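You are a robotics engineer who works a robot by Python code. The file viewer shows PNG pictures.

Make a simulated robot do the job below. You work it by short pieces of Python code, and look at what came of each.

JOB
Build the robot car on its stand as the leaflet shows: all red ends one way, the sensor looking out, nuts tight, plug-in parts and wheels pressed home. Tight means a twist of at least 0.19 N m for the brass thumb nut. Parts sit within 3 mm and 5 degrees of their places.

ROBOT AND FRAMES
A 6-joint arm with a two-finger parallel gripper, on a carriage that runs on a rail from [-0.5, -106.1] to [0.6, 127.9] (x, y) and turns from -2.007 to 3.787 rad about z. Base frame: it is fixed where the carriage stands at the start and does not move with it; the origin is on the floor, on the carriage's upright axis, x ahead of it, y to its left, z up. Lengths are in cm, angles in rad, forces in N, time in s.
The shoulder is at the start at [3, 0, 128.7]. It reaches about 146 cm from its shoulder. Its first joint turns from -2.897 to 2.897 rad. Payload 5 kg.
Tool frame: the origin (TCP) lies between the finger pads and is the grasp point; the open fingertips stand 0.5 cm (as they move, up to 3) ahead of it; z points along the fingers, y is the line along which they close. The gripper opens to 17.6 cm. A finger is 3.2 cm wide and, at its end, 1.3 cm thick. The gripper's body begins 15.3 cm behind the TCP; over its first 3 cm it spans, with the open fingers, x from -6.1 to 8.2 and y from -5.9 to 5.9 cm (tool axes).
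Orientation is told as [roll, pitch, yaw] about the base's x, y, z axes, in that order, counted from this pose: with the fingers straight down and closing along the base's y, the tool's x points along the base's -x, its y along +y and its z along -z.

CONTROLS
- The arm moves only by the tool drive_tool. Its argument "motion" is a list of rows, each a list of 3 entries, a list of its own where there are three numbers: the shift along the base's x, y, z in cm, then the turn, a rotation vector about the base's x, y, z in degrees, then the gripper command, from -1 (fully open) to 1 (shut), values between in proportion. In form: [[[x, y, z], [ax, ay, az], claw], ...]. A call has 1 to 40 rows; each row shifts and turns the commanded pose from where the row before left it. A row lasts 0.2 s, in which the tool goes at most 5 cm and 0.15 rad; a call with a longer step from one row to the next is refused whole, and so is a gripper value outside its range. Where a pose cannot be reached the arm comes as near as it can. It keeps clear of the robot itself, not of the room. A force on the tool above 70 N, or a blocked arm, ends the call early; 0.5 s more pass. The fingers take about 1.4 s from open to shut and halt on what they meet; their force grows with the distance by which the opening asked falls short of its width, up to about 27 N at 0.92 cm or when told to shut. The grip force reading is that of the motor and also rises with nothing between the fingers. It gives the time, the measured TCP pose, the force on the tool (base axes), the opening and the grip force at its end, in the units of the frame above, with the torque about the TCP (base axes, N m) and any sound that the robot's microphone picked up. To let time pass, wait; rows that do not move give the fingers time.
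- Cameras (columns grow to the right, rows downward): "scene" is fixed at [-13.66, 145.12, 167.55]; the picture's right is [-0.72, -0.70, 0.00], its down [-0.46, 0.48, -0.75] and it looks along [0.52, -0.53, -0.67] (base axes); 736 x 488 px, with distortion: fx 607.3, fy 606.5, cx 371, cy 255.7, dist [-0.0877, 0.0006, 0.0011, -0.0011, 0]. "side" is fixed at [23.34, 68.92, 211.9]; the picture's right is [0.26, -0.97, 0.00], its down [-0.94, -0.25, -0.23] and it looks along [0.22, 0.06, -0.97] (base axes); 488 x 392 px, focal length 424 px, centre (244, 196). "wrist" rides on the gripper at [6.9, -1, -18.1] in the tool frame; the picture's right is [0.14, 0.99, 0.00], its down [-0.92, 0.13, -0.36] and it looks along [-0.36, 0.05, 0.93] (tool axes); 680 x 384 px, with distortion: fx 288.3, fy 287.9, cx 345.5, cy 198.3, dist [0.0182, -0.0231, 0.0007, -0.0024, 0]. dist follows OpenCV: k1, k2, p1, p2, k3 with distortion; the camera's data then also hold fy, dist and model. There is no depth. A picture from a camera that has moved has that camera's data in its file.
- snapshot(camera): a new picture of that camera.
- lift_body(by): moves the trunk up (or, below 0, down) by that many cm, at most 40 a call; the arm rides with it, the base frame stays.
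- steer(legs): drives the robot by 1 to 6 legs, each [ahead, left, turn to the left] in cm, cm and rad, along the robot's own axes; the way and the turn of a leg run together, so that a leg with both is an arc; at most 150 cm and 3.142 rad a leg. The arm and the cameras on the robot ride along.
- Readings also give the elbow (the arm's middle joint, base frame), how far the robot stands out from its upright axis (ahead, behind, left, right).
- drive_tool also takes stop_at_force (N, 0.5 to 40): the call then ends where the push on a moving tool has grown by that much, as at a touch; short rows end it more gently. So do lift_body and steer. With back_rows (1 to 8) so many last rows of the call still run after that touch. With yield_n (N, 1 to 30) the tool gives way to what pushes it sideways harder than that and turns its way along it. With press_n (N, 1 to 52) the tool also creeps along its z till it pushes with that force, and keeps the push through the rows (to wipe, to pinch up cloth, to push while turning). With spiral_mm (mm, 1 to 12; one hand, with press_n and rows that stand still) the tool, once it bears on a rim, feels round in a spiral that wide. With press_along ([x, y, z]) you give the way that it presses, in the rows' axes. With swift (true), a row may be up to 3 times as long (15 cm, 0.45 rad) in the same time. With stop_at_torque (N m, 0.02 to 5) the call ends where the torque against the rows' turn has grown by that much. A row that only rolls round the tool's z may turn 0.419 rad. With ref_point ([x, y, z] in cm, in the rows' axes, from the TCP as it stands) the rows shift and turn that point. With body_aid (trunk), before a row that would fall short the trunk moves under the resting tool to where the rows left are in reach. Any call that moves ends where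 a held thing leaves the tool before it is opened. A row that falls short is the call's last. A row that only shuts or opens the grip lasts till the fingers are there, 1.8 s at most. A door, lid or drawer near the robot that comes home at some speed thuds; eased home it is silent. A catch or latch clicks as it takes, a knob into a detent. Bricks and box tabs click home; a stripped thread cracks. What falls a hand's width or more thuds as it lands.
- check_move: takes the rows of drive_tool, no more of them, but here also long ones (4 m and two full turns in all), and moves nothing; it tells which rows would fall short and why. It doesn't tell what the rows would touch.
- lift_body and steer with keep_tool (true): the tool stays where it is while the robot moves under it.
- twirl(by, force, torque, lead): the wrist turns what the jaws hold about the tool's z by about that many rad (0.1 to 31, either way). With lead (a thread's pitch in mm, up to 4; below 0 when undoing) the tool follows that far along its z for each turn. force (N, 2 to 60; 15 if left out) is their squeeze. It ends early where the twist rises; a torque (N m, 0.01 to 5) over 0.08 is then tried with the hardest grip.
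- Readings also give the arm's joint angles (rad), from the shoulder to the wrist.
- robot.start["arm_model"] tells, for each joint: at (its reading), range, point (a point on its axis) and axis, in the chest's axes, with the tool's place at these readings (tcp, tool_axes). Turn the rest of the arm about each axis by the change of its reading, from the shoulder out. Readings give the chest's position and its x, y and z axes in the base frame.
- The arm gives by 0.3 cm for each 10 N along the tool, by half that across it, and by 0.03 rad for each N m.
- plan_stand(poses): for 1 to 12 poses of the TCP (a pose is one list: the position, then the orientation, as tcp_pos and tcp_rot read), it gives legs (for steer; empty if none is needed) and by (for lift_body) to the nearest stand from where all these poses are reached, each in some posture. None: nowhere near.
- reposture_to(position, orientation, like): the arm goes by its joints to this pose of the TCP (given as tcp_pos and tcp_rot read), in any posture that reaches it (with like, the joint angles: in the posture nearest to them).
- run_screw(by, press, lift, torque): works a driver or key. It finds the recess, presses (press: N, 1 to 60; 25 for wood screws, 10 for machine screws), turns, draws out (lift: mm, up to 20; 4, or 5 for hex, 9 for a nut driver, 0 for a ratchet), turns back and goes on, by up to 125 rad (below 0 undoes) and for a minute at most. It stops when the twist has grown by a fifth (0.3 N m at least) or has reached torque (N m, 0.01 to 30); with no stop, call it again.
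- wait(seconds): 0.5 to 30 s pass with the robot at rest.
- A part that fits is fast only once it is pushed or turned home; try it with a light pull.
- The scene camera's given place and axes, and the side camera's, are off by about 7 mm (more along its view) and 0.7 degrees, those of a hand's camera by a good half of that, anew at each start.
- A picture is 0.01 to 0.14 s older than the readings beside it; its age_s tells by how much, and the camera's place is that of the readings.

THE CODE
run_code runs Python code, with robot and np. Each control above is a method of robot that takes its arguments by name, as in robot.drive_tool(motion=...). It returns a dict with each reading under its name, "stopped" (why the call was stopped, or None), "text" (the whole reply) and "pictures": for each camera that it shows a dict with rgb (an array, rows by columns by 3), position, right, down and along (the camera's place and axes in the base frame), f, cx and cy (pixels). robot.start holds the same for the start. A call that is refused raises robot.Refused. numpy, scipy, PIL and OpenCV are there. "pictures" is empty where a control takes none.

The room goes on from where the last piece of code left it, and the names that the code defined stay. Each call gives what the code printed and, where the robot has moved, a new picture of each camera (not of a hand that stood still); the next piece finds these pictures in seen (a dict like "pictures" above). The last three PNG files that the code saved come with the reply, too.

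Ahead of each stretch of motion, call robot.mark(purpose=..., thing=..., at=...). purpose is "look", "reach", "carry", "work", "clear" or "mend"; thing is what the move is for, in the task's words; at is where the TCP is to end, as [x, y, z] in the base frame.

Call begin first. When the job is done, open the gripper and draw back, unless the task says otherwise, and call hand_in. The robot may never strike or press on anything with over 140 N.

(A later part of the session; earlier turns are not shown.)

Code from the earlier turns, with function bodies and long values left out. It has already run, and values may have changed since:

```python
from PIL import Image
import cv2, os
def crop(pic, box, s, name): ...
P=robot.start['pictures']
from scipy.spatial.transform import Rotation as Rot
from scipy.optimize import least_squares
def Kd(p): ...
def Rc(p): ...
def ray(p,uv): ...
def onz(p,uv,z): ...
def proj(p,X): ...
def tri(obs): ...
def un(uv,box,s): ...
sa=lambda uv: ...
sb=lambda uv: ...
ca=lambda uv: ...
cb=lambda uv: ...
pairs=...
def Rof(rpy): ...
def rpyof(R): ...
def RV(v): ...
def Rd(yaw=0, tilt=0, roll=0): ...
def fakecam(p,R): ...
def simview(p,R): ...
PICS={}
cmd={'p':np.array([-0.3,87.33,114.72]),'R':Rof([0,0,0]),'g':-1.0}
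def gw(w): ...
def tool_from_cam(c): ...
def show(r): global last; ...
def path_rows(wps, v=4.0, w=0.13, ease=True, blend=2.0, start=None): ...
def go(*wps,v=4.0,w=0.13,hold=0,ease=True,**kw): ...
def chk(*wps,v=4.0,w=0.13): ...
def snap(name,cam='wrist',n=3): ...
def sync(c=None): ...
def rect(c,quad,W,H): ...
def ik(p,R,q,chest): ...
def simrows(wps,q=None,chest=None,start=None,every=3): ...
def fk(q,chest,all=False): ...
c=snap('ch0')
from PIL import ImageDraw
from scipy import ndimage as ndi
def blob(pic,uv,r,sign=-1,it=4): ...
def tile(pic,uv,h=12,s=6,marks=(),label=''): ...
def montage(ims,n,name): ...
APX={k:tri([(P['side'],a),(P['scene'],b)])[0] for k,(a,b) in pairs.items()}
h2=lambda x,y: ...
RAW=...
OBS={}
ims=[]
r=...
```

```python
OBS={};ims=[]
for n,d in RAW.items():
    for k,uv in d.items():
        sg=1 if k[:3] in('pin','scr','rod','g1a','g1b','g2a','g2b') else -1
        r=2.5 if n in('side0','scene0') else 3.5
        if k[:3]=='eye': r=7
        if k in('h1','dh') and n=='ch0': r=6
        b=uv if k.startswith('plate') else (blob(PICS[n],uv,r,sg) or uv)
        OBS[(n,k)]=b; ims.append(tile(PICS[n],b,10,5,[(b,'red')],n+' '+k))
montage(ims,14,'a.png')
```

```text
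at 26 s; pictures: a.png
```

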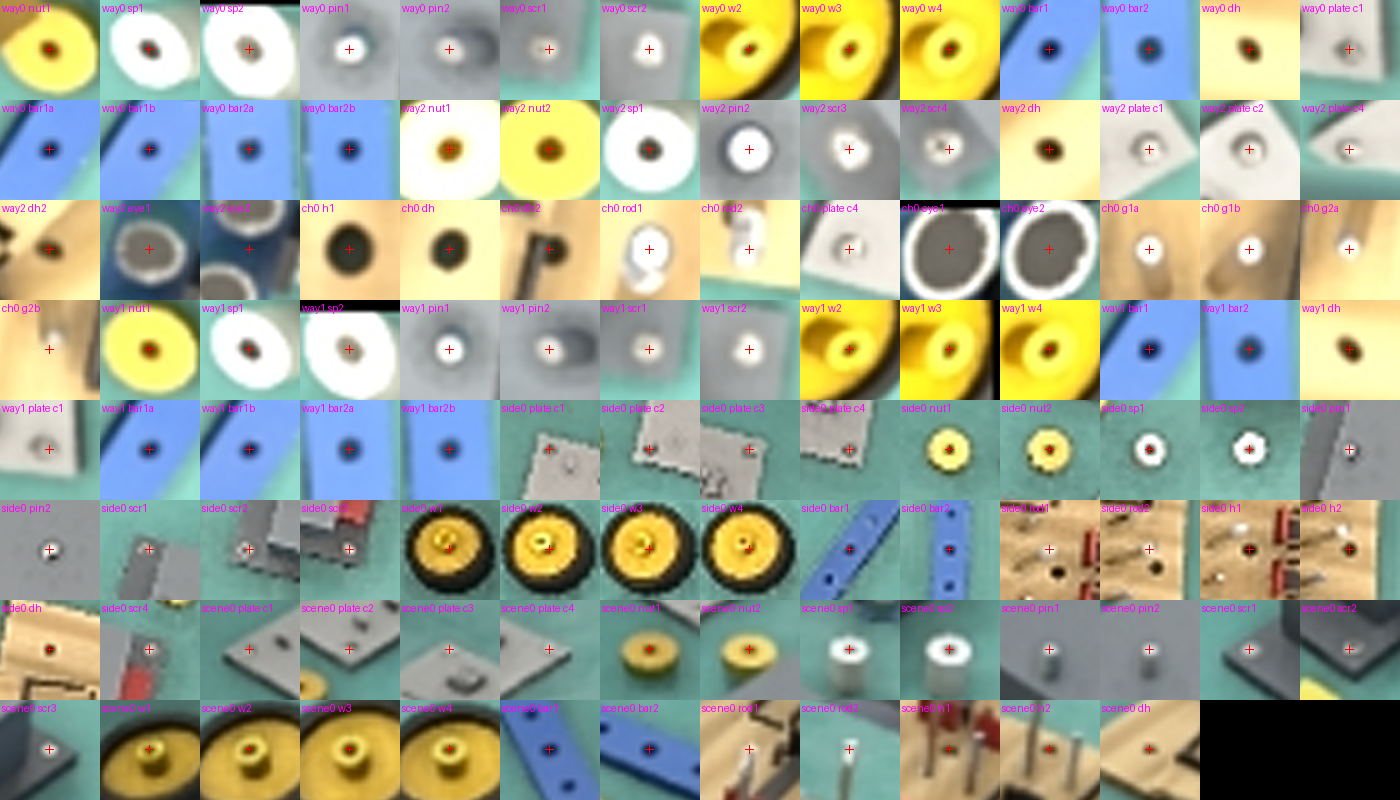

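```python
for k in[('ch0','dh2'),('ch0','rod2'),('ch0','g2b'),('side0','w3'),('way2','eye2'),('scene0','rod1'),('way1','plate c1')]: OBS.pop(k,None)
OBS[('way2','eye2')]=RAW['way2']['eye2']
ZG={'bar':['bar1','bar2','bar1a','bar1b','bar2a','bar2b'],'w':['w1','w2','w3','w4'],'pl':['plate c1','plate c2','plate c3','plate c4'],'scr':['scr1','scr2','scr3','scr4'],'nut':['nut1','nut2'],'sp':['sp1','sp2'],'pin':['pin1','pin2'],'eye':['eye1','eye2'],'dh':['dh','dh2']}
CAL={'wrist':np.zeros(6),'scene':np.zeros(6),'side':np.zeros(6)}; SHOT={}; PTS={}
def kind(c): return {384:'wrist',488:'scene',392:'side'}[c['rgb'].shape[0]]
def cal(c,x=None,s=None):
    # corrected camera; x: mount error in the camera's own axes, s: error of this shot's tool pose (base axes, about the TCP)
    if isinstance(c,str):
        if s is None: s=SHOT.get(c)
        c=PICS[c]
    x=CAL[kind(c)] if x is None else x
    R=Rc(c); U,_,V=np.linalg.svd(R); R=U@V
    pos=np.array(c['position'])+R@x[:3]; R=R@Rot.from_rotvec(np.radians(x[3:])).as_matrix()
    if s is not None:
        t=tool_from_cam(c)[0]; Q=Rot.from_rotvec(np.radians(s[3:])).as_matrix(); pos=t+s[:3]+Q@(pos-t); R=Q@R
    d=dict(c); d.update(position=pos,right=R[:,0],down=R[:,1],along=R[:,2]); return d
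EXTRA=[]
def BA(sp=0.04,sr=0.06,verbose=True):
    names=sorted({k for n,k in OBS}); shots=sorted({n for n,k in OBS}); ws=[n for n in shots if kind(PICS[n])=='wrist']
    cnt={k:[n for n,kk in OBS if kk==k] for k in names}
    grp={k:g for g,l in ZG.items() for k in l}
    names=[k for k in names if len(cnt[k])>1 or k in grp]
    X0=[]
    for k in names:
        if k in PTS: X0.append(PTS[k])
        else:
            X=tri([(cal(n),OBS[(n,k)]) for n in cnt[k]])[0] if len(cnt[k])>1 else None
            if X is None or not 76<X[2]<110: X=onz(cal(cnt[k][0]),OBS[(cnt[k][0],k)],80)
            X0.append(X)
    x0=np.r_[CAL['wrist'],CAL['scene'],CAL['side'],np.concatenate([SHOT.get(n,np.zeros(6)) for n in ws]),np.ravel(X0)]
    idx={k:i for i,k in enumerate(names)}
    per={n:([k for k in names if (n,k) in OBS]) for n in shots}
    def unpack(x): return {'wrist':x[:6],'scene':x[6:12],'side':x[12:18]},dict(zip(ws,x[18:18+6*len(ws)].reshape(-1,6))),x[18+6*len(ws):].reshape(-1,3)
    def f(x,rep=False):
        C,S,X=unpack(x); res=[C['wrist']/[.25,.25,.3,.25,.25,.25],C['scene']/[.5,.5,.8,.5,.5,.5],C['side']/[.5,.5,.8,.5,.5,.5]]
        for n in ws: res.append(S[n]/[sp,sp,sp,sr,sr,sr])
        for n in shots:
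            if not per[n]: continue
            c=cal(PICS[n],C[kind(PICS[n])],S.get(n)); e=proj(c,X[[idx[k] for k in per[n]]])-np.array([OBS[(n,k)] for k in per[n]])
            res.append(e.ravel()/0.3)
            if rep: print(n,'rms',round(float(np.sqrt((e**2).mean())),2),[(k,np.round(v,1).tolist()) for k,v in zip(per[n],e) if np.abs(v).max()>0.7],np.round(S.get(n,[]),2))
        for g,l in ZG.items():
            z=np.array([X[idx[k],2] for k in l if k in idx])
            if len(z): res.append((z-z.mean())/0.02)
        for fn in EXTRA: res.append(np.atleast_1d(fn(lambda k:X[idx[k]],C)))
        return np.concatenate(res)
    s=least_squares(f,x0,loss='soft_l1',f_scale=2.0)
    C,S,X=unpack(s.x); CAL.update(C); SHOT.update(S); PTS.update(zip(names,X))
    cov=np.linalg.inv(s.jac.T@s.jac); sd=np.sqrt(np.diag(cov)); global SD; SD=dict(zip(names,sd[18+6*len(ws):].reshape(-1,3)))
    if verbose: f(s.x,True)
    print('cost',s.cost,CAL,'sd',sd[:6])
BA()
for k in PTS: print(k,PTS[k],SD[k])
```

```text
ch0 rms 0.07 [] [-0.02  0.01 -0.02  0.    0.02 -0.  ]
scene0 rms 0.19 [] []
side0 rms 0.35 [('bar1', [0.6, 0.9]), ('scr1', [-0.7, 0.2]), ('w4', [-0.4, -0.9])] []
way0 rms 0.14 [] [-0.04 -0.08 -0.02 -0.05  0.03 -0.04]
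way1 rms 0.07 [] [ 0.02  0.09  0.    0.08 -0.01  0.02]
way2 rms 0.09 [] [ 0.04 -0.01  0.04 -0.04 -0.02  0.01]
cost 54.98268595815469 {'wrist': array([ 0.299, -0.037,  0.239, -0.236, -0.117, -0.051]), 'scene': array([-0.295,  0.034, -1.219,  0.54 ,  0.063,  0.076]), 'side': array([ 1.095, -0.217, -0.611,  0.069, -0.591, -0.109])} sd [0.128 0.153 0.278 0.127 0.097 0.152]
bar1 [66.35  99.317 80.847] [0.208 0.198 0.351]
bar1a [ 64.085 100.068  80.848] [0.201 0.197 0.352]
bar1b [68.624 98.558 80.848] [0.215 0.202 0.352]
bar2 [54.955 91.297 80.848] [0.158 0.153 0.351]
bar2a [52.64  90.686 80.848] [0.151 0.148 0.352]
bar2b [57.256 91.883 80.848] [0.167 0.16  0.352]
dh [58.011 41.727 80.755] [0.159 0.133 0.326]
dh2 [58.282 26.66  80.755] [0.187 0.193 0.328]
eye1 [62.071 46.853 81.229] [0.168 0.134 0.322]
eye2 [63.525 44.718 81.231] [0.175 0.14  0.323]
h1 [50.015 37.667 81.974] [0.138 0.127 0.335]
h2 [52.042 22.455 81.974] [0.198 0.226 0.371]
nut1 [66.298 67.794 81.336] [0.182 0.14  0.342]
nut2 [61.932 57.496 81.338] [0.17  0.134 0.343]
pin1 [52.763 81.528 86.364] [0.138 0.127 0.327]
pin2 [52.72  66.206 86.357] [0.13  0.108 0.327]
plate c1 [72.968 63.248 80.695] [0.208 0.157 0.345]
plate c2 [67.314 63.267 80.685] [0.187 0.143 0.346]
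plate c3 [72.957 23.048 80.692] [0.254 0.234 0.346]
plate c4 [67.223 23.089 80.688] [0.222 0.206 0.345]
rod1 [49.625 40.105 89.414] [0.134 0.126 0.381]
rod2 [51.62  25.379 88.701] [0.197 0.212 0.354]
scr1 [57.411 84.28  80.905] [0.158 0.143 0.341]
scr2 [48.225 84.245 80.899] [0.129 0.123 0.34 ]
scr3 [48.15  58.084 80.904] [0.116 0.104 0.34 ]
scr4 [57.46  58.158 80.902] [0.152 0.123 0.341]
sp1 [59.209 52.963 82.246] [0.159 0.137 0.338]
sp2 [42.926 65.838 82.246] [0.099 0.095 0.338]
w1 [ 77.212 117.768  82.761] [0.296 0.282 0.345]
w2 [ 57.56  123.27   82.761] [0.224 0.264 0.346]
w3 [ 43.05  121.874  82.757] [0.193 0.242 0.345]
w4 [ 48.7   108.844  82.761] [0.173 0.2   0.344]
at 26 s; pictures: none, as the robot has not moved
```

```python
def zoom(pic,box,s,name=None,marks=(),step=10,gamma=1.0):
    if isinstance(pic,str): pic=PICS[pic]
    x0,y0,x1,y1=box; gx=x0+(np.arange(int((x1-x0)*s))+.5)/s; gy=y0+(np.arange(int((y1-y0)*s))+.5)/s
    X,Y=np.meshgrid(gx,gy); a=cv2.remap(pic['rgb'],X.astype('f4'),Y.astype('f4'),cv2.INTER_CUBIC)
    if gamma!=1: a=(255*(a/255.)**gamma).astype('uint8')
    im=Image.fromarray(a); d=ImageDraw.Draw(im)
    for u in range(int(np.ceil(x0/step))*step,int(x1),step): d.line([(u-x0)*s,0,(u-x0)*s,6],fill='magenta'); d.text(((u-x0)*s+2,6),str(u),fill='magenta')
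    for v in range(int(np.ceil(y0/step))*step,int(y1),step): d.line([0,(v-y0)*s,6,(v-y0)*s],fill='magenta'); d.text((8,(v-y0)*s-4),str(v),fill='magenta')
    for m,col in marks:
        m=np.atleast_2d(m); q=(m-[x0,y0])*s-.5
        if len(m)==1: x,y=q[0]; d.line([x-5,y,x+5,y],fill=col);d.line([x,y-5,x,y+5],fill=col)
        else: d.line([tuple(t) for t in q],fill=col)
    if name: im.save(name)
    return im
def toolpose(n):
    c=PICS[n]; p,R=tool_from_cam(c); s=SHOT.get(n,np.zeros(6)); return p+s[:3],Rot.from_rotvec(np.radians(s[3:])).as_matrix()@R
def tproj(n,Xt):
    p,R=toolpose(n); return proj(cal(n),p+np.atleast_2d(Xt)@R.T)
def padline(w,sg,z=0.5): return np.array([[1.6,sg*w/2,z-3],[1.6,sg*w/2,z],[-1.6,sg*w/2,z],[-1.6,sg*w/2,z-3]])
a=zoom('way1',(150,135,230,235),8,marks=[(tproj('way1',padline(17.56,-1)),'red')])
b=zoom('way1',(450,175,530,275),8,marks=[(tproj('way1',padline(17.56,1)),'red')])
montage([a,b],2,'a.png')
print(tproj('way1',padline(17.56,-1)),tproj('way1',padline(17.56,1)))
```

```text
[[185.58  165.52 ]
 [209.788 153.395]
 [211.252 199.187]
 [188.899 218.061]] [[495.409 206.754]
 [473.987 189.302]
 [460.585 230.98 ]
 [478.533 253.849]]
at 26 s; pictures: a.png
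```

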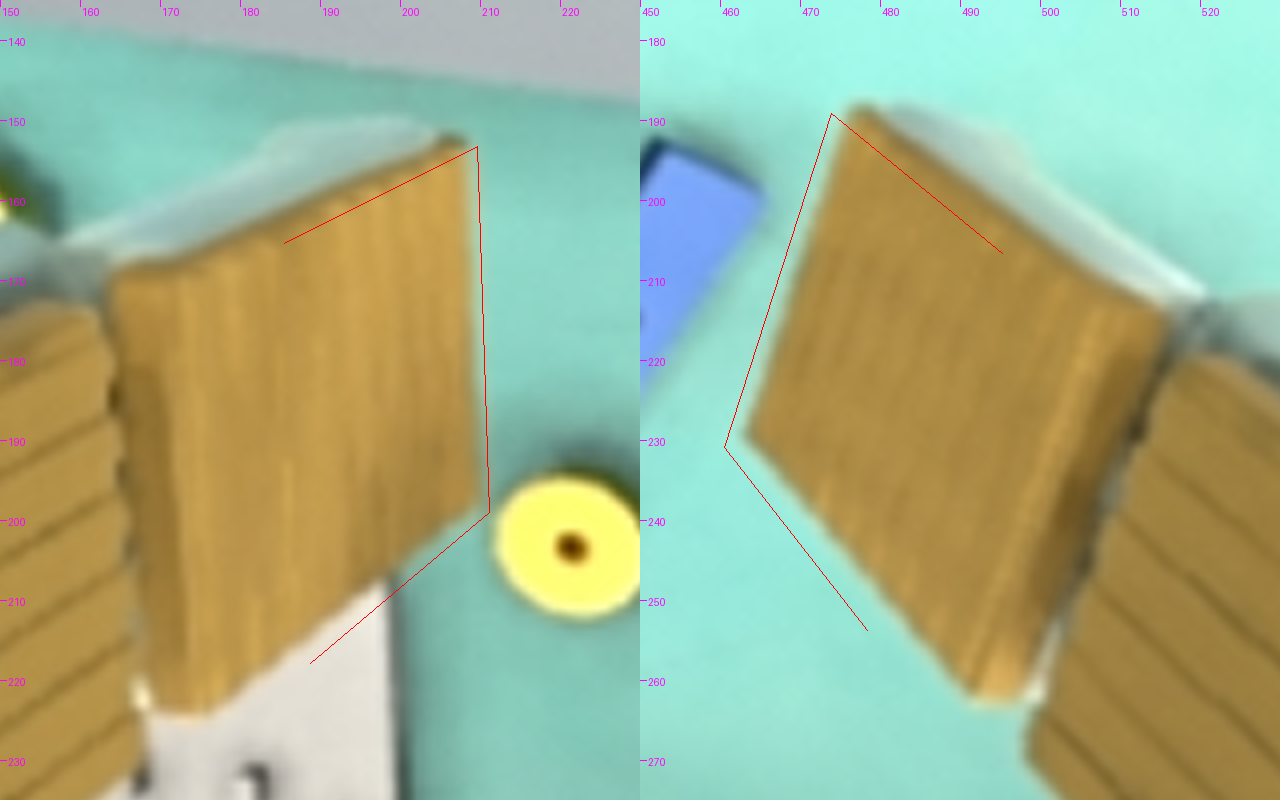

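```python
TIPOBS=np.array([(208.3,152.6),(209.6,198.6),(475.8,188.5),(462.8,229.3)])
def tipres(X,C):
    c=cal(PICS['way1'],C['wrist']); p,R=tool_from_cam(PICS['way1'])
    T=np.array([[1.57,-8.8,.45],[-1.57,-8.8,.45],[1.57,8.8,.45],[-1.57,8.8,.45]])
    e=proj(c,p+T@R.T)-TIPOBS
    return np.r_[e.mean(0)/0.4,(e[2:].mean(0)-e[:2].mean(0))/[1.5,0.6]]
EXTRA[:]=[tipres]; BA(); print(tipres(None,CAL))
for k in('h1','h2','dh','pin1','pin2','rod1','bar1','plate c1'): print(k,PTS[k],SD[k])
zoom('scene0',(430,140,555,235),10,'a.png')
zoom('ch0',(255,0,505,260),5,'b.png',gamma=1.8)
montage([zoom('way2',(70,120,280,360),4,gamma=1.8),zoom('way1',(0,0,105,160),6,gamma=1.8)],2,'c.png')
```

```text
ch0 rms 0.07 [] [-0.02  0.01 -0.02  0.    0.02 -0.  ]
scene0 rms 0.19 [] []
side0 rms 0.35 [('bar1', [0.6, 0.9]), ('scr1', [-0.7, 0.2]), ('w4', [-0.4, -0.9])] []
way0 rms 0.14 [] [-0.04 -0.1  -0.02 -0.06  0.03 -0.03]
way1 rms 0.07 [] [ 0.02  0.08  0.    0.08 -0.02  0.03]
way2 rms 0.09 [] [ 0.04 -0.    0.03 -0.03 -0.02  0.02]
cost 55.934506117948324 {'wrist': array([ 0.294,  0.042,  0.363, -0.238, -0.166,  0.061]), 'scene': array([-0.51 ,  0.097, -1.349,  0.545,  0.134,  0.158]), 'side': array([ 1.094, -0.224, -0.73 ,  0.093, -0.56 ,  0.002])} sd [0.041 0.049 0.105 0.119 0.084 0.074]
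[ 0.069  0.128 -0.447  0.759]
h1 [50.044 37.55  81.812] [0.051 0.063 0.167]
h2 [52.048 22.295 81.807] [0.117 0.167 0.225]
dh [58.067 41.602 80.595] [0.056 0.065 0.141]
pin1 [52.89  81.503 86.203] [0.061 0.052 0.145]
pin2 [52.816 66.144 86.196] [0.05  0.044 0.144]
rod1 [49.659 39.994 89.279] [0.048 0.067 0.264]
bar1 [66.547 99.306 80.674] [0.113 0.09  0.172]
plate c1 [73.107 63.138 80.528] [0.096 0.063 0.158]
at 26 s; pictures: a.png, b.png, c.png
```

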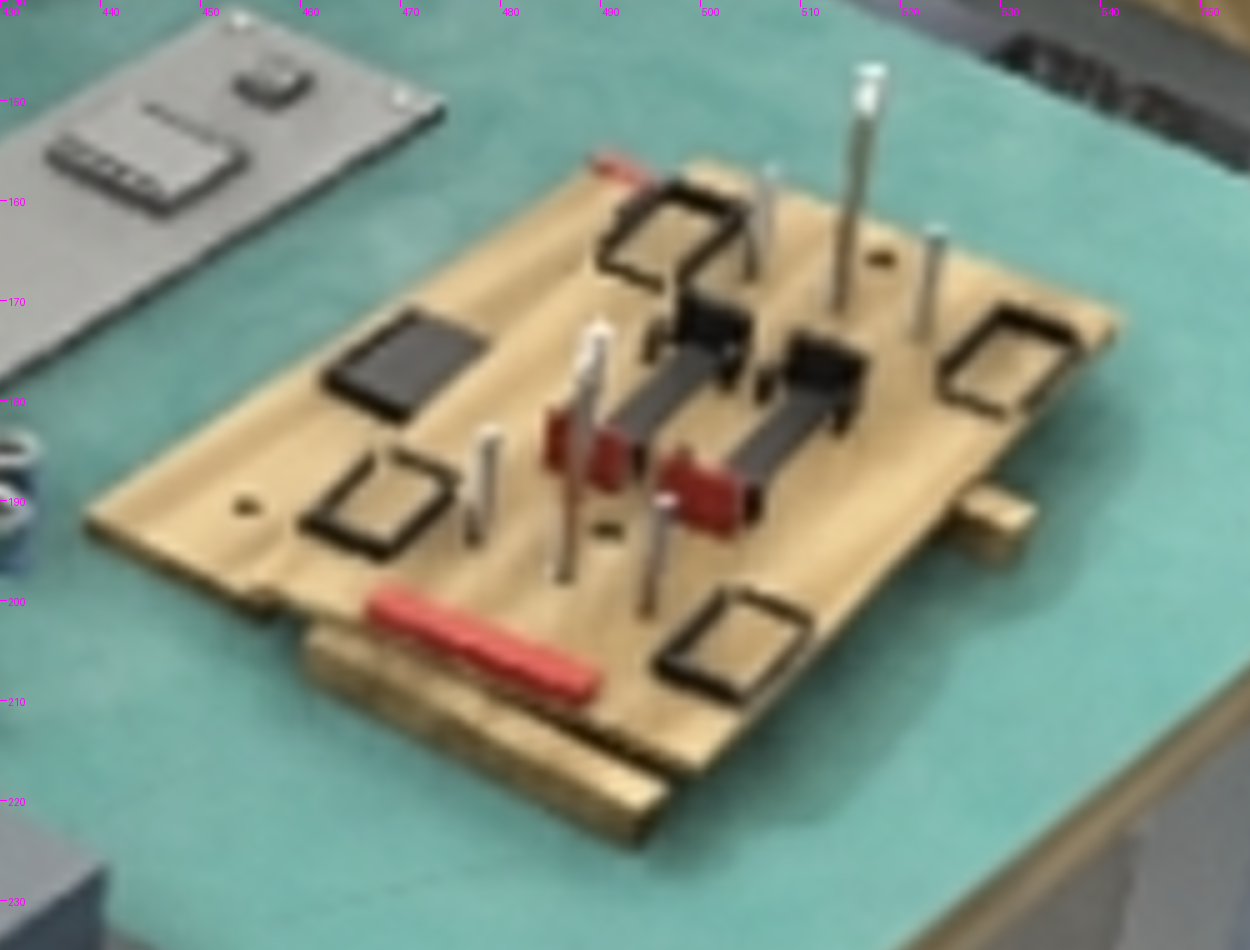

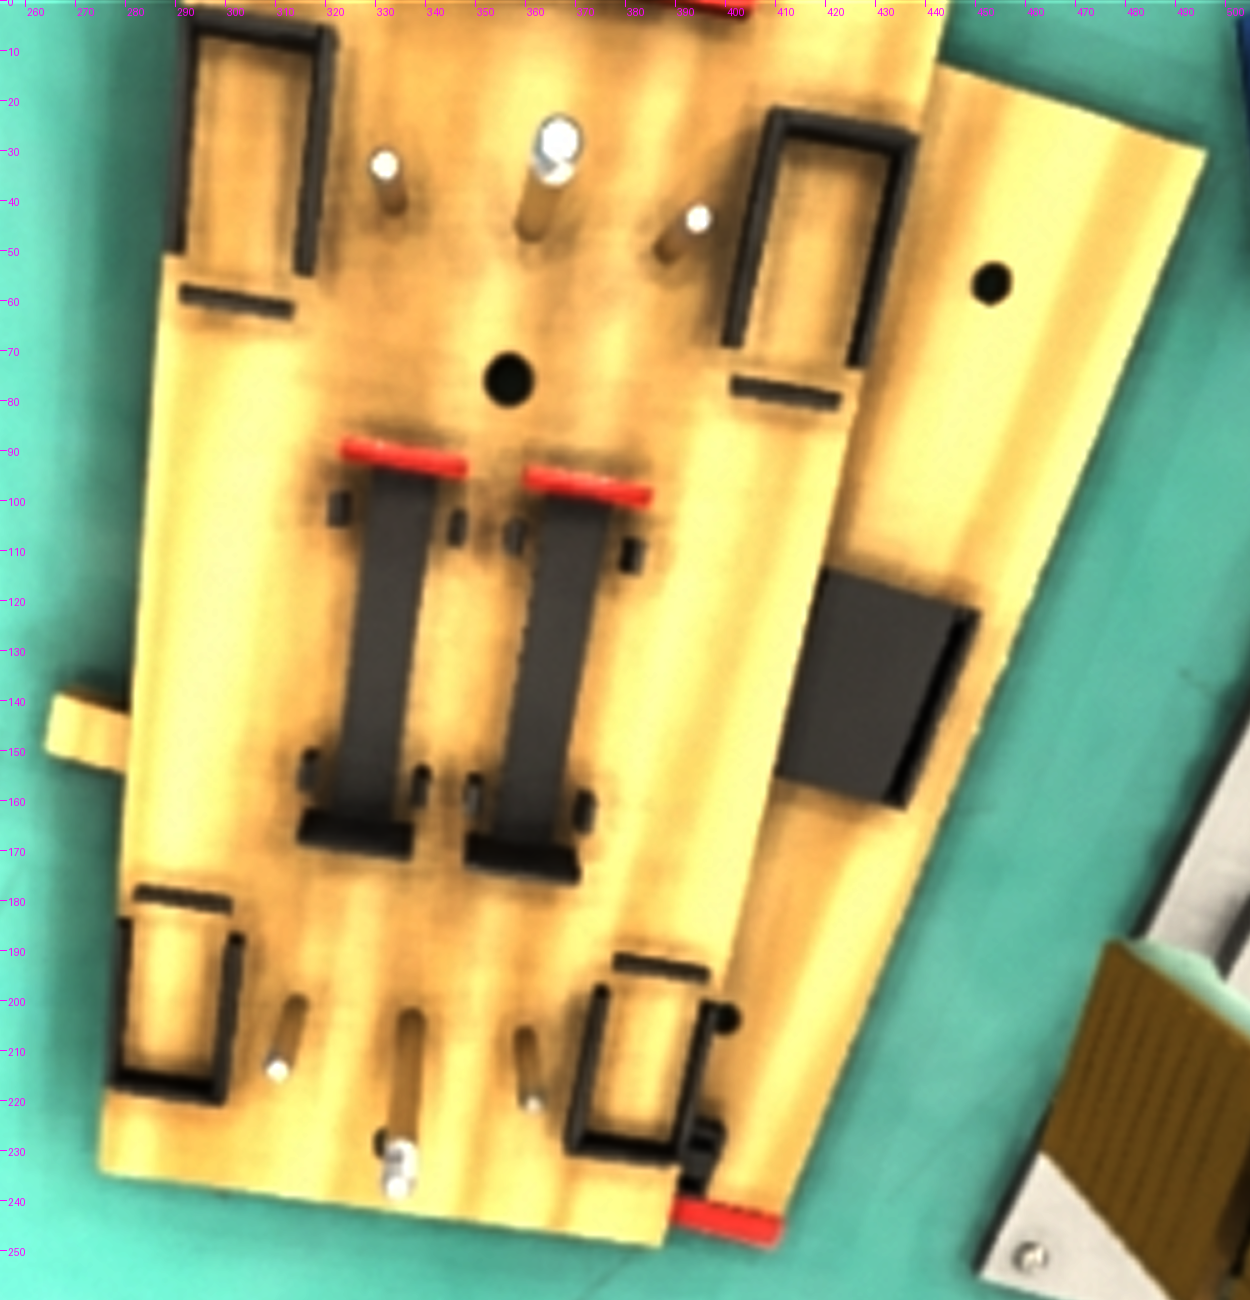

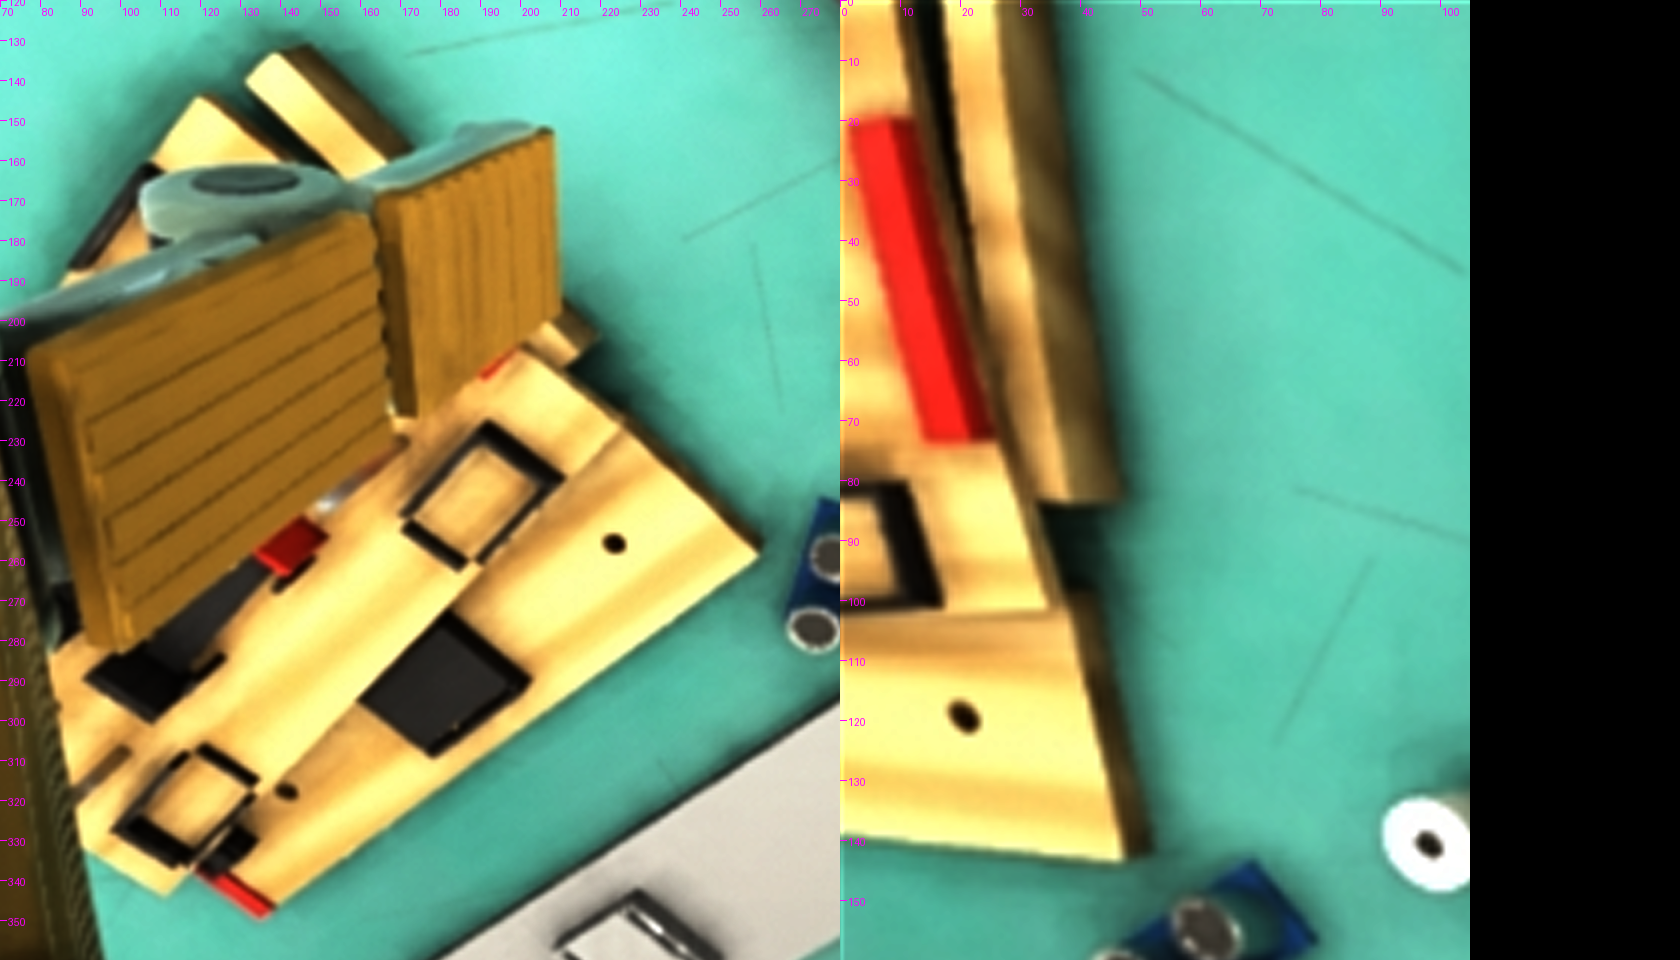

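```python
def ortho(n,ctr,z,half=(14,14),s=40,ang=0,name=None,gamma=1.0,marks=(),grid=1):
    # top view; picture right = u axis (angle ang from base x), picture up = v axis (ang+90); ticks in local cm
    c=cal(n); a=np.radians(ang); U=np.array([np.cos(a),np.sin(a),0]);V=np.array([-np.sin(a),np.cos(a),0])
    W,H=int(2*half[0]*s),int(2*half[1]*s); gu=(np.arange(W)+.5)/s-half[0]; gv=half[1]-(np.arange(H)+.5)/s
    A,B=np.meshgrid(gu,gv); X=np.array([ctr[0],ctr[1],z])+A[...,None]*U+B[...,None]*V
    Xc=(X-c['position'])@Rc(c); K,d=Kd(c); x=Xc[...,0]/Xc[...,2];y=Xc[...,1]/Xc[...,2];r2=x*x+y*y;k=1+d[0]*r2+d[1]*r2*r2
    xd=x*k+2*d[2]*x*y+d[3]*(r2+2*x*x); yd=y*k+d[2]*(r2+2*y*y)+2*d[3]*x*y
    im=cv2.remap(c['rgb'],(K[0,0]*xd+K[0,2]).astype('f4'),(K[1,1]*yd+K[1,2]).astype('f4'),cv2.INTER_CUBIC)
    if gamma!=1: im=(255*(im/255.)**gamma).astype('uint8')
    im=Image.fromarray(im); dr=ImageDraw.Draw(im)
    px=lambda u,v:((u+half[0])*s-.5,(half[1]-v)*s-.5)
    if grid:
        for u in np.arange(-int(half[0]),half[0],grid):
            dr.text((px(u,0)[0]+1,0),'%g'%u,fill='magenta')
            for v in np.arange(-int(half[1]),half[1],grid): x,y=px(u,v); dr.rectangle([x,y,x+1,y+1],fill='magenta')
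        for v in np.arange(-int(half[1]),half[1],grid): dr.text((0,px(0,v)[1]-5),'%g'%v,fill='magenta')
    for m,col in marks:
        m=np.atleast_2d(m)
        if len(m)==1: x,y=px(*m[0][:2]); dr.line([x-6,y,x+6,y],fill=col);dr.line([x,y-6,x,y+6],fill=col)
        else: dr.line([px(*t[:2]) for t in m],fill=col)
    if name: im.save(name)
    return im
def T(*o): return tri([(cal(n),uv) for n,uv in o])
print('c -x,-y',T(('ch0',(274.3,234)),('scene0',(542.3,171.5))))
print('c +x,-y',T(('ch0',(387.5,249.3)),('scene0',(499,155.5)),('way2',(111,343.5))))
print('c -x,+y',T(('way2',(120,144)),('scene0',(499.8,217))))
print('c +x,+y',T(('way2',(225.5,226.5)),('way1',(34.5,101.5))))
print('deck c',T(('way2',(260,259)),('way1',(47,143.3)),('ch0',(496.5,30)),('scene0',(438.3,191.3))))
print('batten',T(('ch0',(266,138.5)),('scene0',(530.5,193.3))),T(('way2',(138.5,133.5)),('scene0',(494.7,221))))
print('sock',T(('ch0',(451,121.5)),('way2',(202.5,290))),T(('ch0',(436,162)),('way2',(178.3,309.3))))
print('g1a',T(('ch0',OBS[('ch0','g1a')]),('scene0',(496.6,189.7))),'g1b',T(('ch0',OBS[('ch0','g1b')]),('scene0',(479,183.5))),'g2a',T(('ch0',OBS[('ch0','g2a')]),('scene0',(523.6,163.3))))
print('rod2',T(('ch0',(334.5,237)),('scene0',(517.2,147))),'rod1',T(('ch0',OBS[('ch0','rod1')]),('scene0',(490,172.8))))
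ortho('ch0',(50.9,32.5),81.8,(11,13.5),45,ang=7.5,name='a.png',gamma=1.6)
```

```text
c -x,-y (array([46.071, 19.971, 81.809]), [0.06, 0.06])
c +x,-y (array([58.418, 21.744, 82.051]), [0.11, 0.19, 0.12])
c -x,+y (array([42.945, 43.749, 81.623]), [0.09, 0.09])
c +x,+y (array([55.281, 45.505, 81.994]), [0.01, 0.01])
deck c (array([60.892, 44.662, 80.606]), [0.03, 0.05, 0.02, 0.03])
batten (array([43.247, 29.775, 81.2  ]), [0.11, 0.11]) (array([43.187, 45.558, 81.197]), [0.04, 0.04])
sock (array([59.957, 36.244, 80.877]), [0.08, 0.08]) (array([59.993, 32.161, 81.335]), [0.03, 0.03])
g1a (array([47.339, 39.713, 85.208]), [0.01, 0.01]) g1b (array([52.062, 40.368, 85.055]), [0.0, 0.0]) g2a (array([49.308, 24.823, 85.05 ]), [0.05, 0.05])
rod2 (array([51.646, 25.295, 89.069]), [0.07, 0.07]) rod1 (array([49.66 , 40.025, 89.103]), [0.0, 0.0])
at 26 s; pictures: a.png
```

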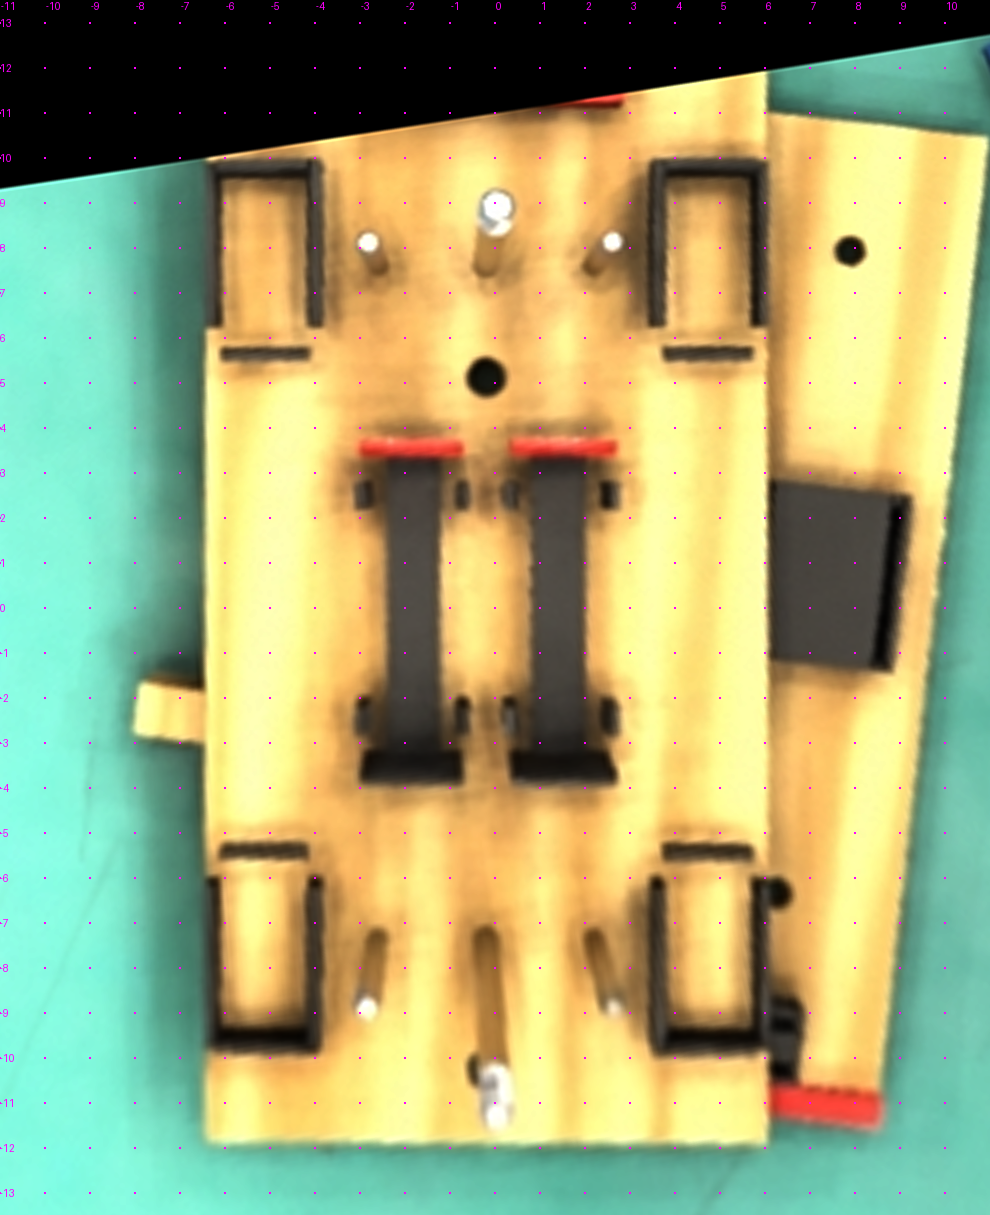

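```python
print('stand top',T(('way2',h2(551,175)),('way1',tuple(proj(cal('way1'),onz(cal('way0'),h2(235,103),85))[0])),('scene0',ca((635,572)))))
go(([50.62,33.24,86.0],Rd(-82.5),gw(14.0)),hold=2)
c=snap('ch1')
w=last['width']
a=zoom('ch1',(170,125,270,235),7,marks=[(tproj('ch1',padline(w,-1,z)),col) for z,col in((1,'red'),(2,'blue'))])
b=zoom('ch1',(410,155,510,265),7,marks=[(tproj('ch1',padline(w,1,z)),col) for z,col in((1,'red'),(2,'blue'))])
montage([a,b],2,'a.png')
ortho('ch1',(50.68,32.74),81.85,(11,13),45,ang=7.5,name='b.png',gamma=1.6)
```

```text
stand top (array([48.393, 59.578, 84.58 ]), [0.04, 0.05, 0.02])
t 27.3 p [50.61, 33.26, 85.81] rpy [ -0.3  -0.1 -82.2] F [0.2, 0.6, 0.1] T [-0.04, -0.01, 0.01] w 13.89 ff 0.2 stop None
   | mean force: [0.42, 0.41, -0.4] | joints allow a turn about the tool's z of: [1.745, -4.189]
   err [-0.01  0.02 -0.19] [-0.16  0.33  0.28] q [0.208, 0.391, 0.0, 2.416, -0.01, 0.339, 1.229]
   cam->tcp [50.57  33.315 85.867] rpy [ -0.247  -0.174 -82.181]
at 27 s; pictures: scene, wrist, side, a.png, b.png
```

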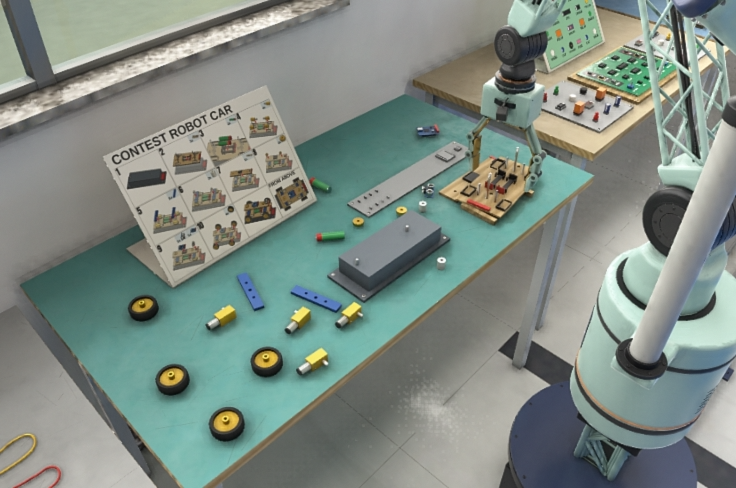

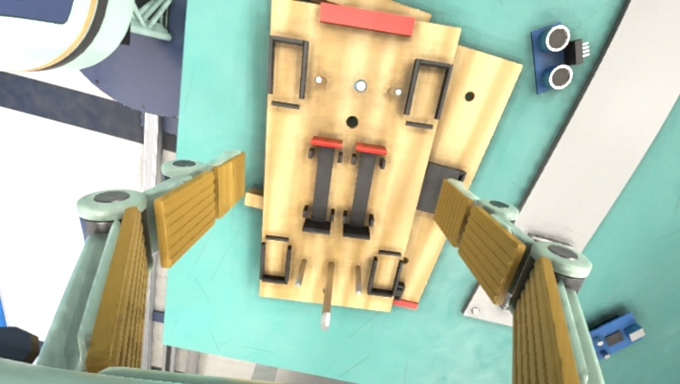

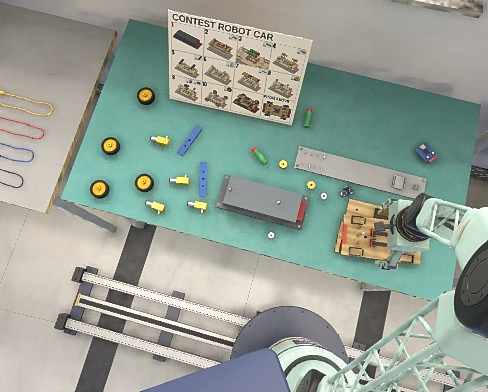

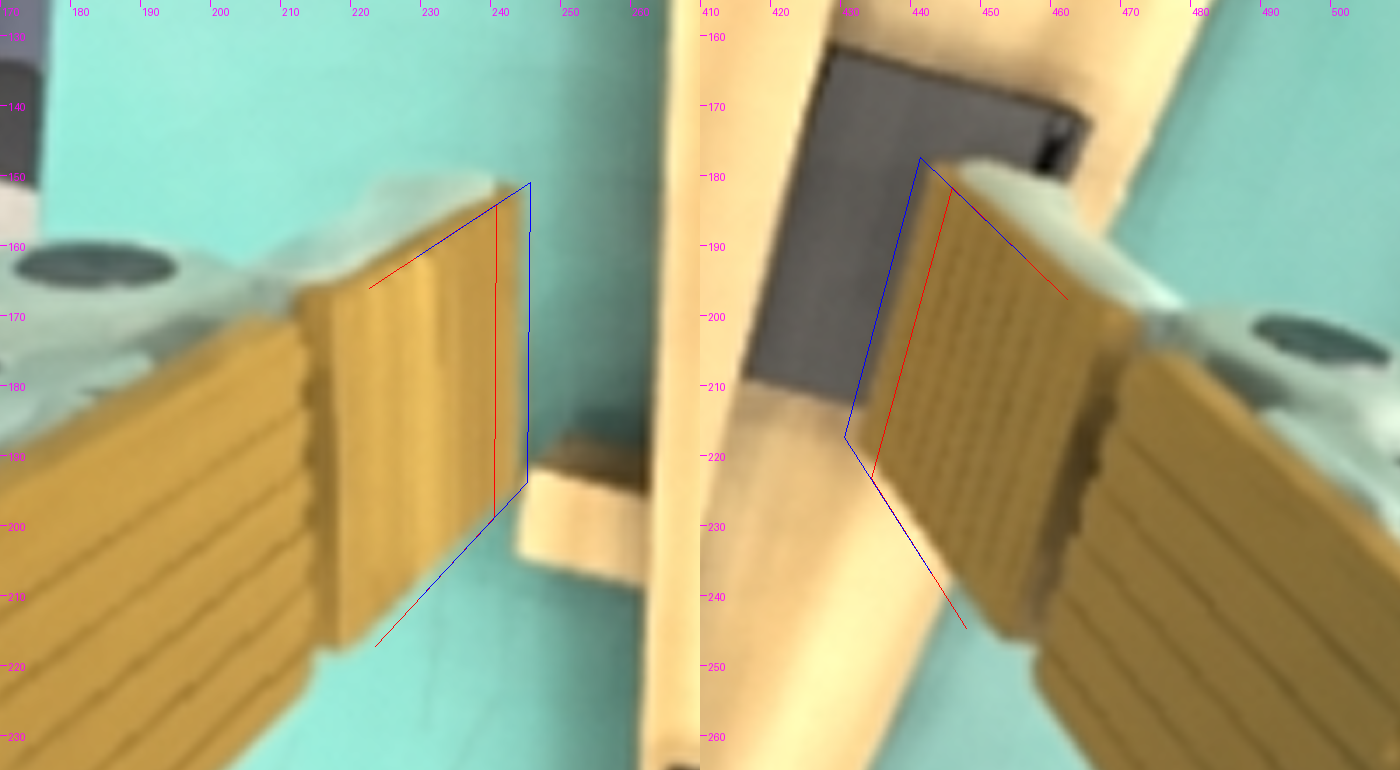

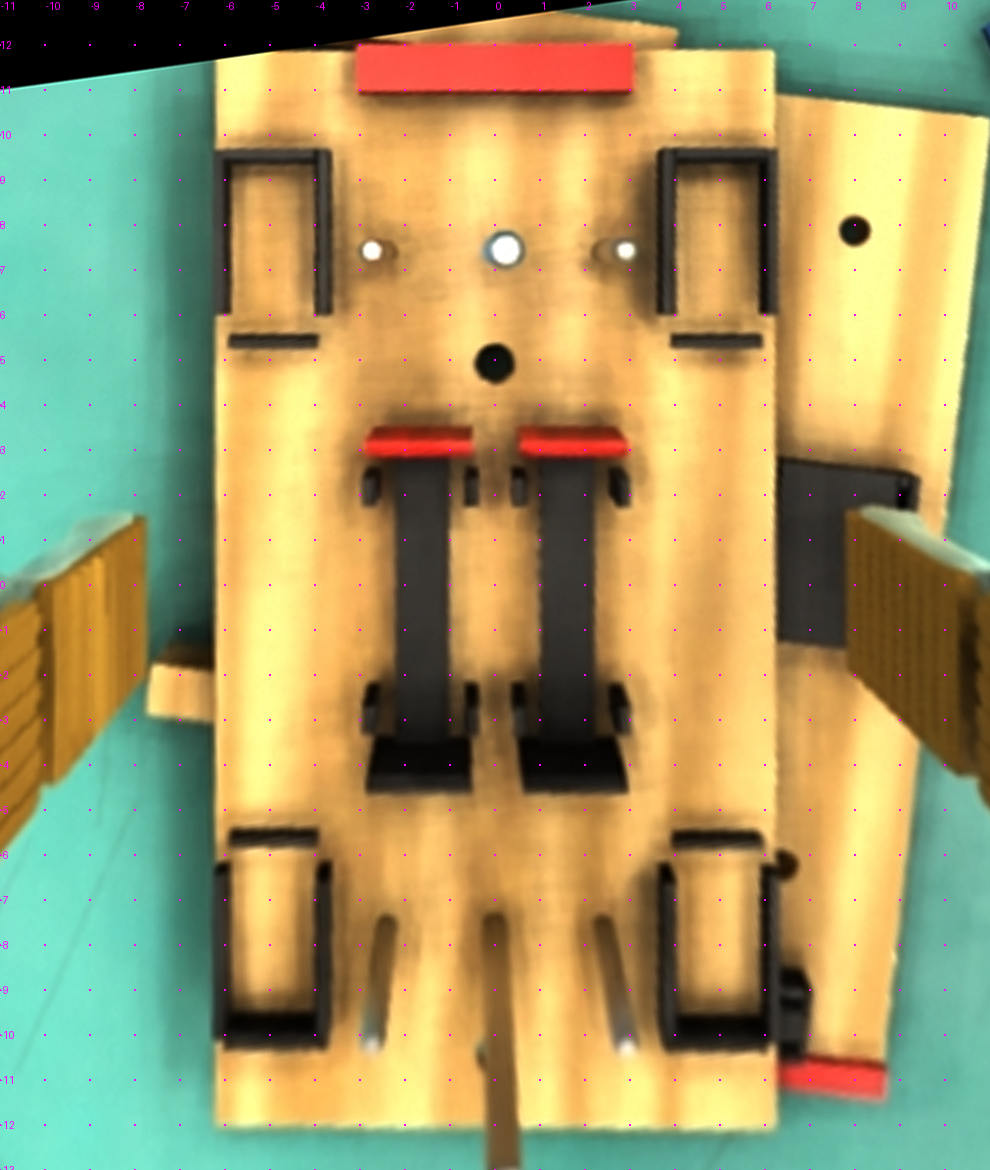

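```python
def tipz(w): return 3.0-(11.7-np.sqrt(11.7**2-(w/2-1.55)**2))
def addobs(n,keys,r=None):
    ims=[]
    for k in keys:
        uv=proj(cal(n),PTS[k])[0]
        if not(6<uv[0]<PICS[n]['rgb'].shape[1]-6 and 6<uv[1]<PICS[n]['rgb'].shape[0]-6): continue
        dist=np.linalg.norm(PTS[k]-cal(n)['position']); sc=PICS[n]['f']/dist
        rad={'eye':.85,'h1':.6,'h2':.6,'pin':.55,'rod':.5}.get(k[:3],.5)*sc
        sg=1 if k[:3] in('pin','scr','rod','g1a','g1b','g2a','g2b') else -1
        b=blob(PICS[n],uv,max(rad,2.5),sg)
        if b is None or np.hypot(*(np.array(b)-uv))>3: print('skip',k,b,uv); continue
        OBS[(n,k)]=b; ims.append(tile(PICS[n],b,12,5,[(b,'red'),(uv,'blue')],k))
    return ims
ims=addobs('ch1',['h1','dh','eye1','eye2','rod1']); BA(verbose=False)
for k in('h1','dh','pin1','pin2','rod1'): print(k,PTS[k],SD[k])
go(([50.63,33.22,83.25],Rd(-82.6),gw(13.8)),v=1.2,stop_at_force=8)
if not last['stopped']:
    show(robot.drive_tool(motion=[[[0,0,0],[0,0,0],gw(11.2)]]*2)); cmd['g']=gw(11.2)
c=snap('ch2')
```

```text
cost 58.26773011532049 {'wrist': array([ 0.299,  0.053,  0.363, -0.207, -0.177,  0.048]), 'scene': array([-0.505,  0.086, -1.226,  0.55 ,  0.135,  0.155]), 'side': array([ 1.023, -0.169, -0.599,  0.116, -0.532,  0.002])} sd [0.041 0.048 0.105 0.114 0.083 0.072]
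h1 [50.038 37.595 81.845] [0.041 0.058 0.163]
dh [58.049 41.64  80.643] [0.051 0.059 0.139]
pin1 [52.881 81.499 86.23 ] [0.061 0.052 0.145]
pin2 [52.81  66.149 86.223] [0.048 0.044 0.144]
rod1 [49.65  40.059 89.163] [0.04  0.054 0.192]
t 29.2 p [50.51, 33.07, 83.24] rpy [  0.2  -0.1 -82.4] F [0.0, -0.2, 3.6] T [0.02, -0.24, -0.01] w 13.81 ff 0.6 stop None
   | joints allow a turn about the tool's z of: [1.745, -4.189]
   err [-0.12 -0.15 -0.01] [-0.03 -0.18  0.21] q [0.213, 0.436, 0.0, 2.433, 0.003, 0.271, 1.215]
t 29.9 p [50.48, 33.21, 83.59] rpy [  0.9  -0.1 -82.4] F [-1.6, 0.7, 10.6] T [0.05, -0.44, 0.05] w 12.49 ff 26.0 stop None
   | mean force: [-0.04, 0.36, 8.62] | joints allow a turn about the tool's z of: [1.745, -4.189]
   cam->tcp [50.58  33.13  83.524] rpy [  0.802  -0.068 -82.549]
at 30 s; pictures: scene, wrist, side
```

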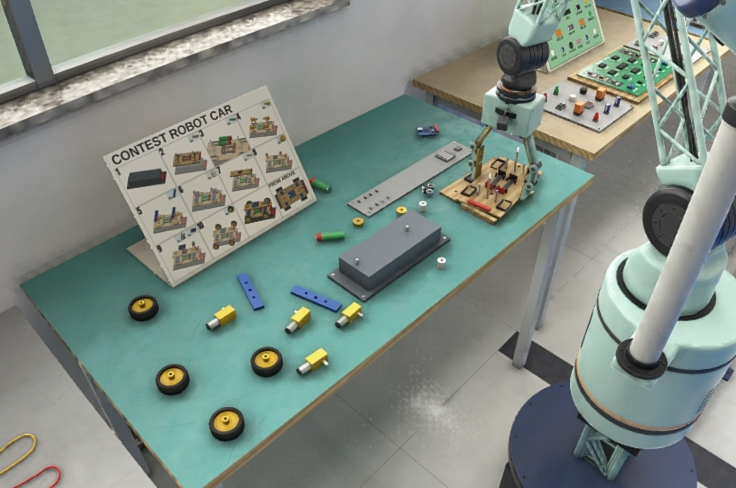

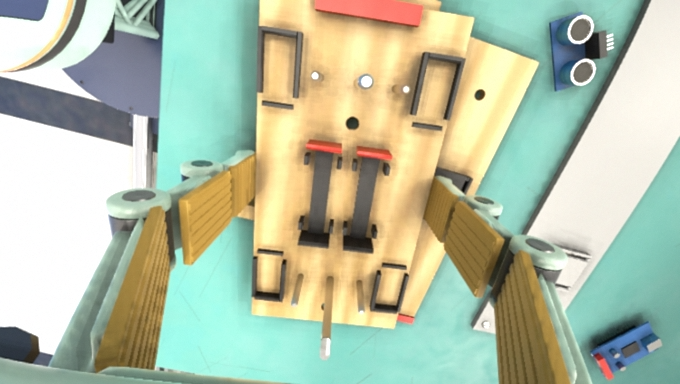

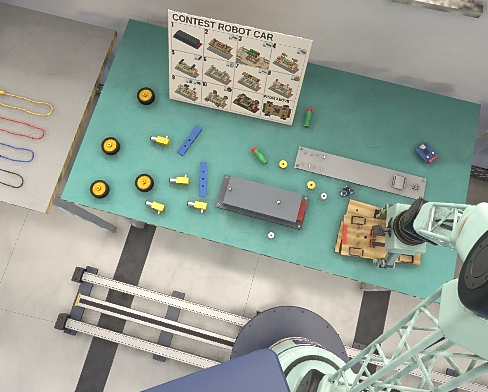

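```python
s=snap('sc1','scene',4)
w=12.49
zoom('sc1',(460,150,555,225),12,'a.png')
a=zoom('ch2',(200,135,290,235),7,marks=[(tproj('ch2',padline(w,-1,z)),col) for z,col in((2,'blue'),)])
b=zoom('ch2',(400,155,490,255),7,marks=[(tproj('ch2',padline(w,1,z)),col) for z,col in((2,'blue'),)])
montage([a,b],2,'b.png')
```

```text
at 30 s; pictures: a.png, b.png
```

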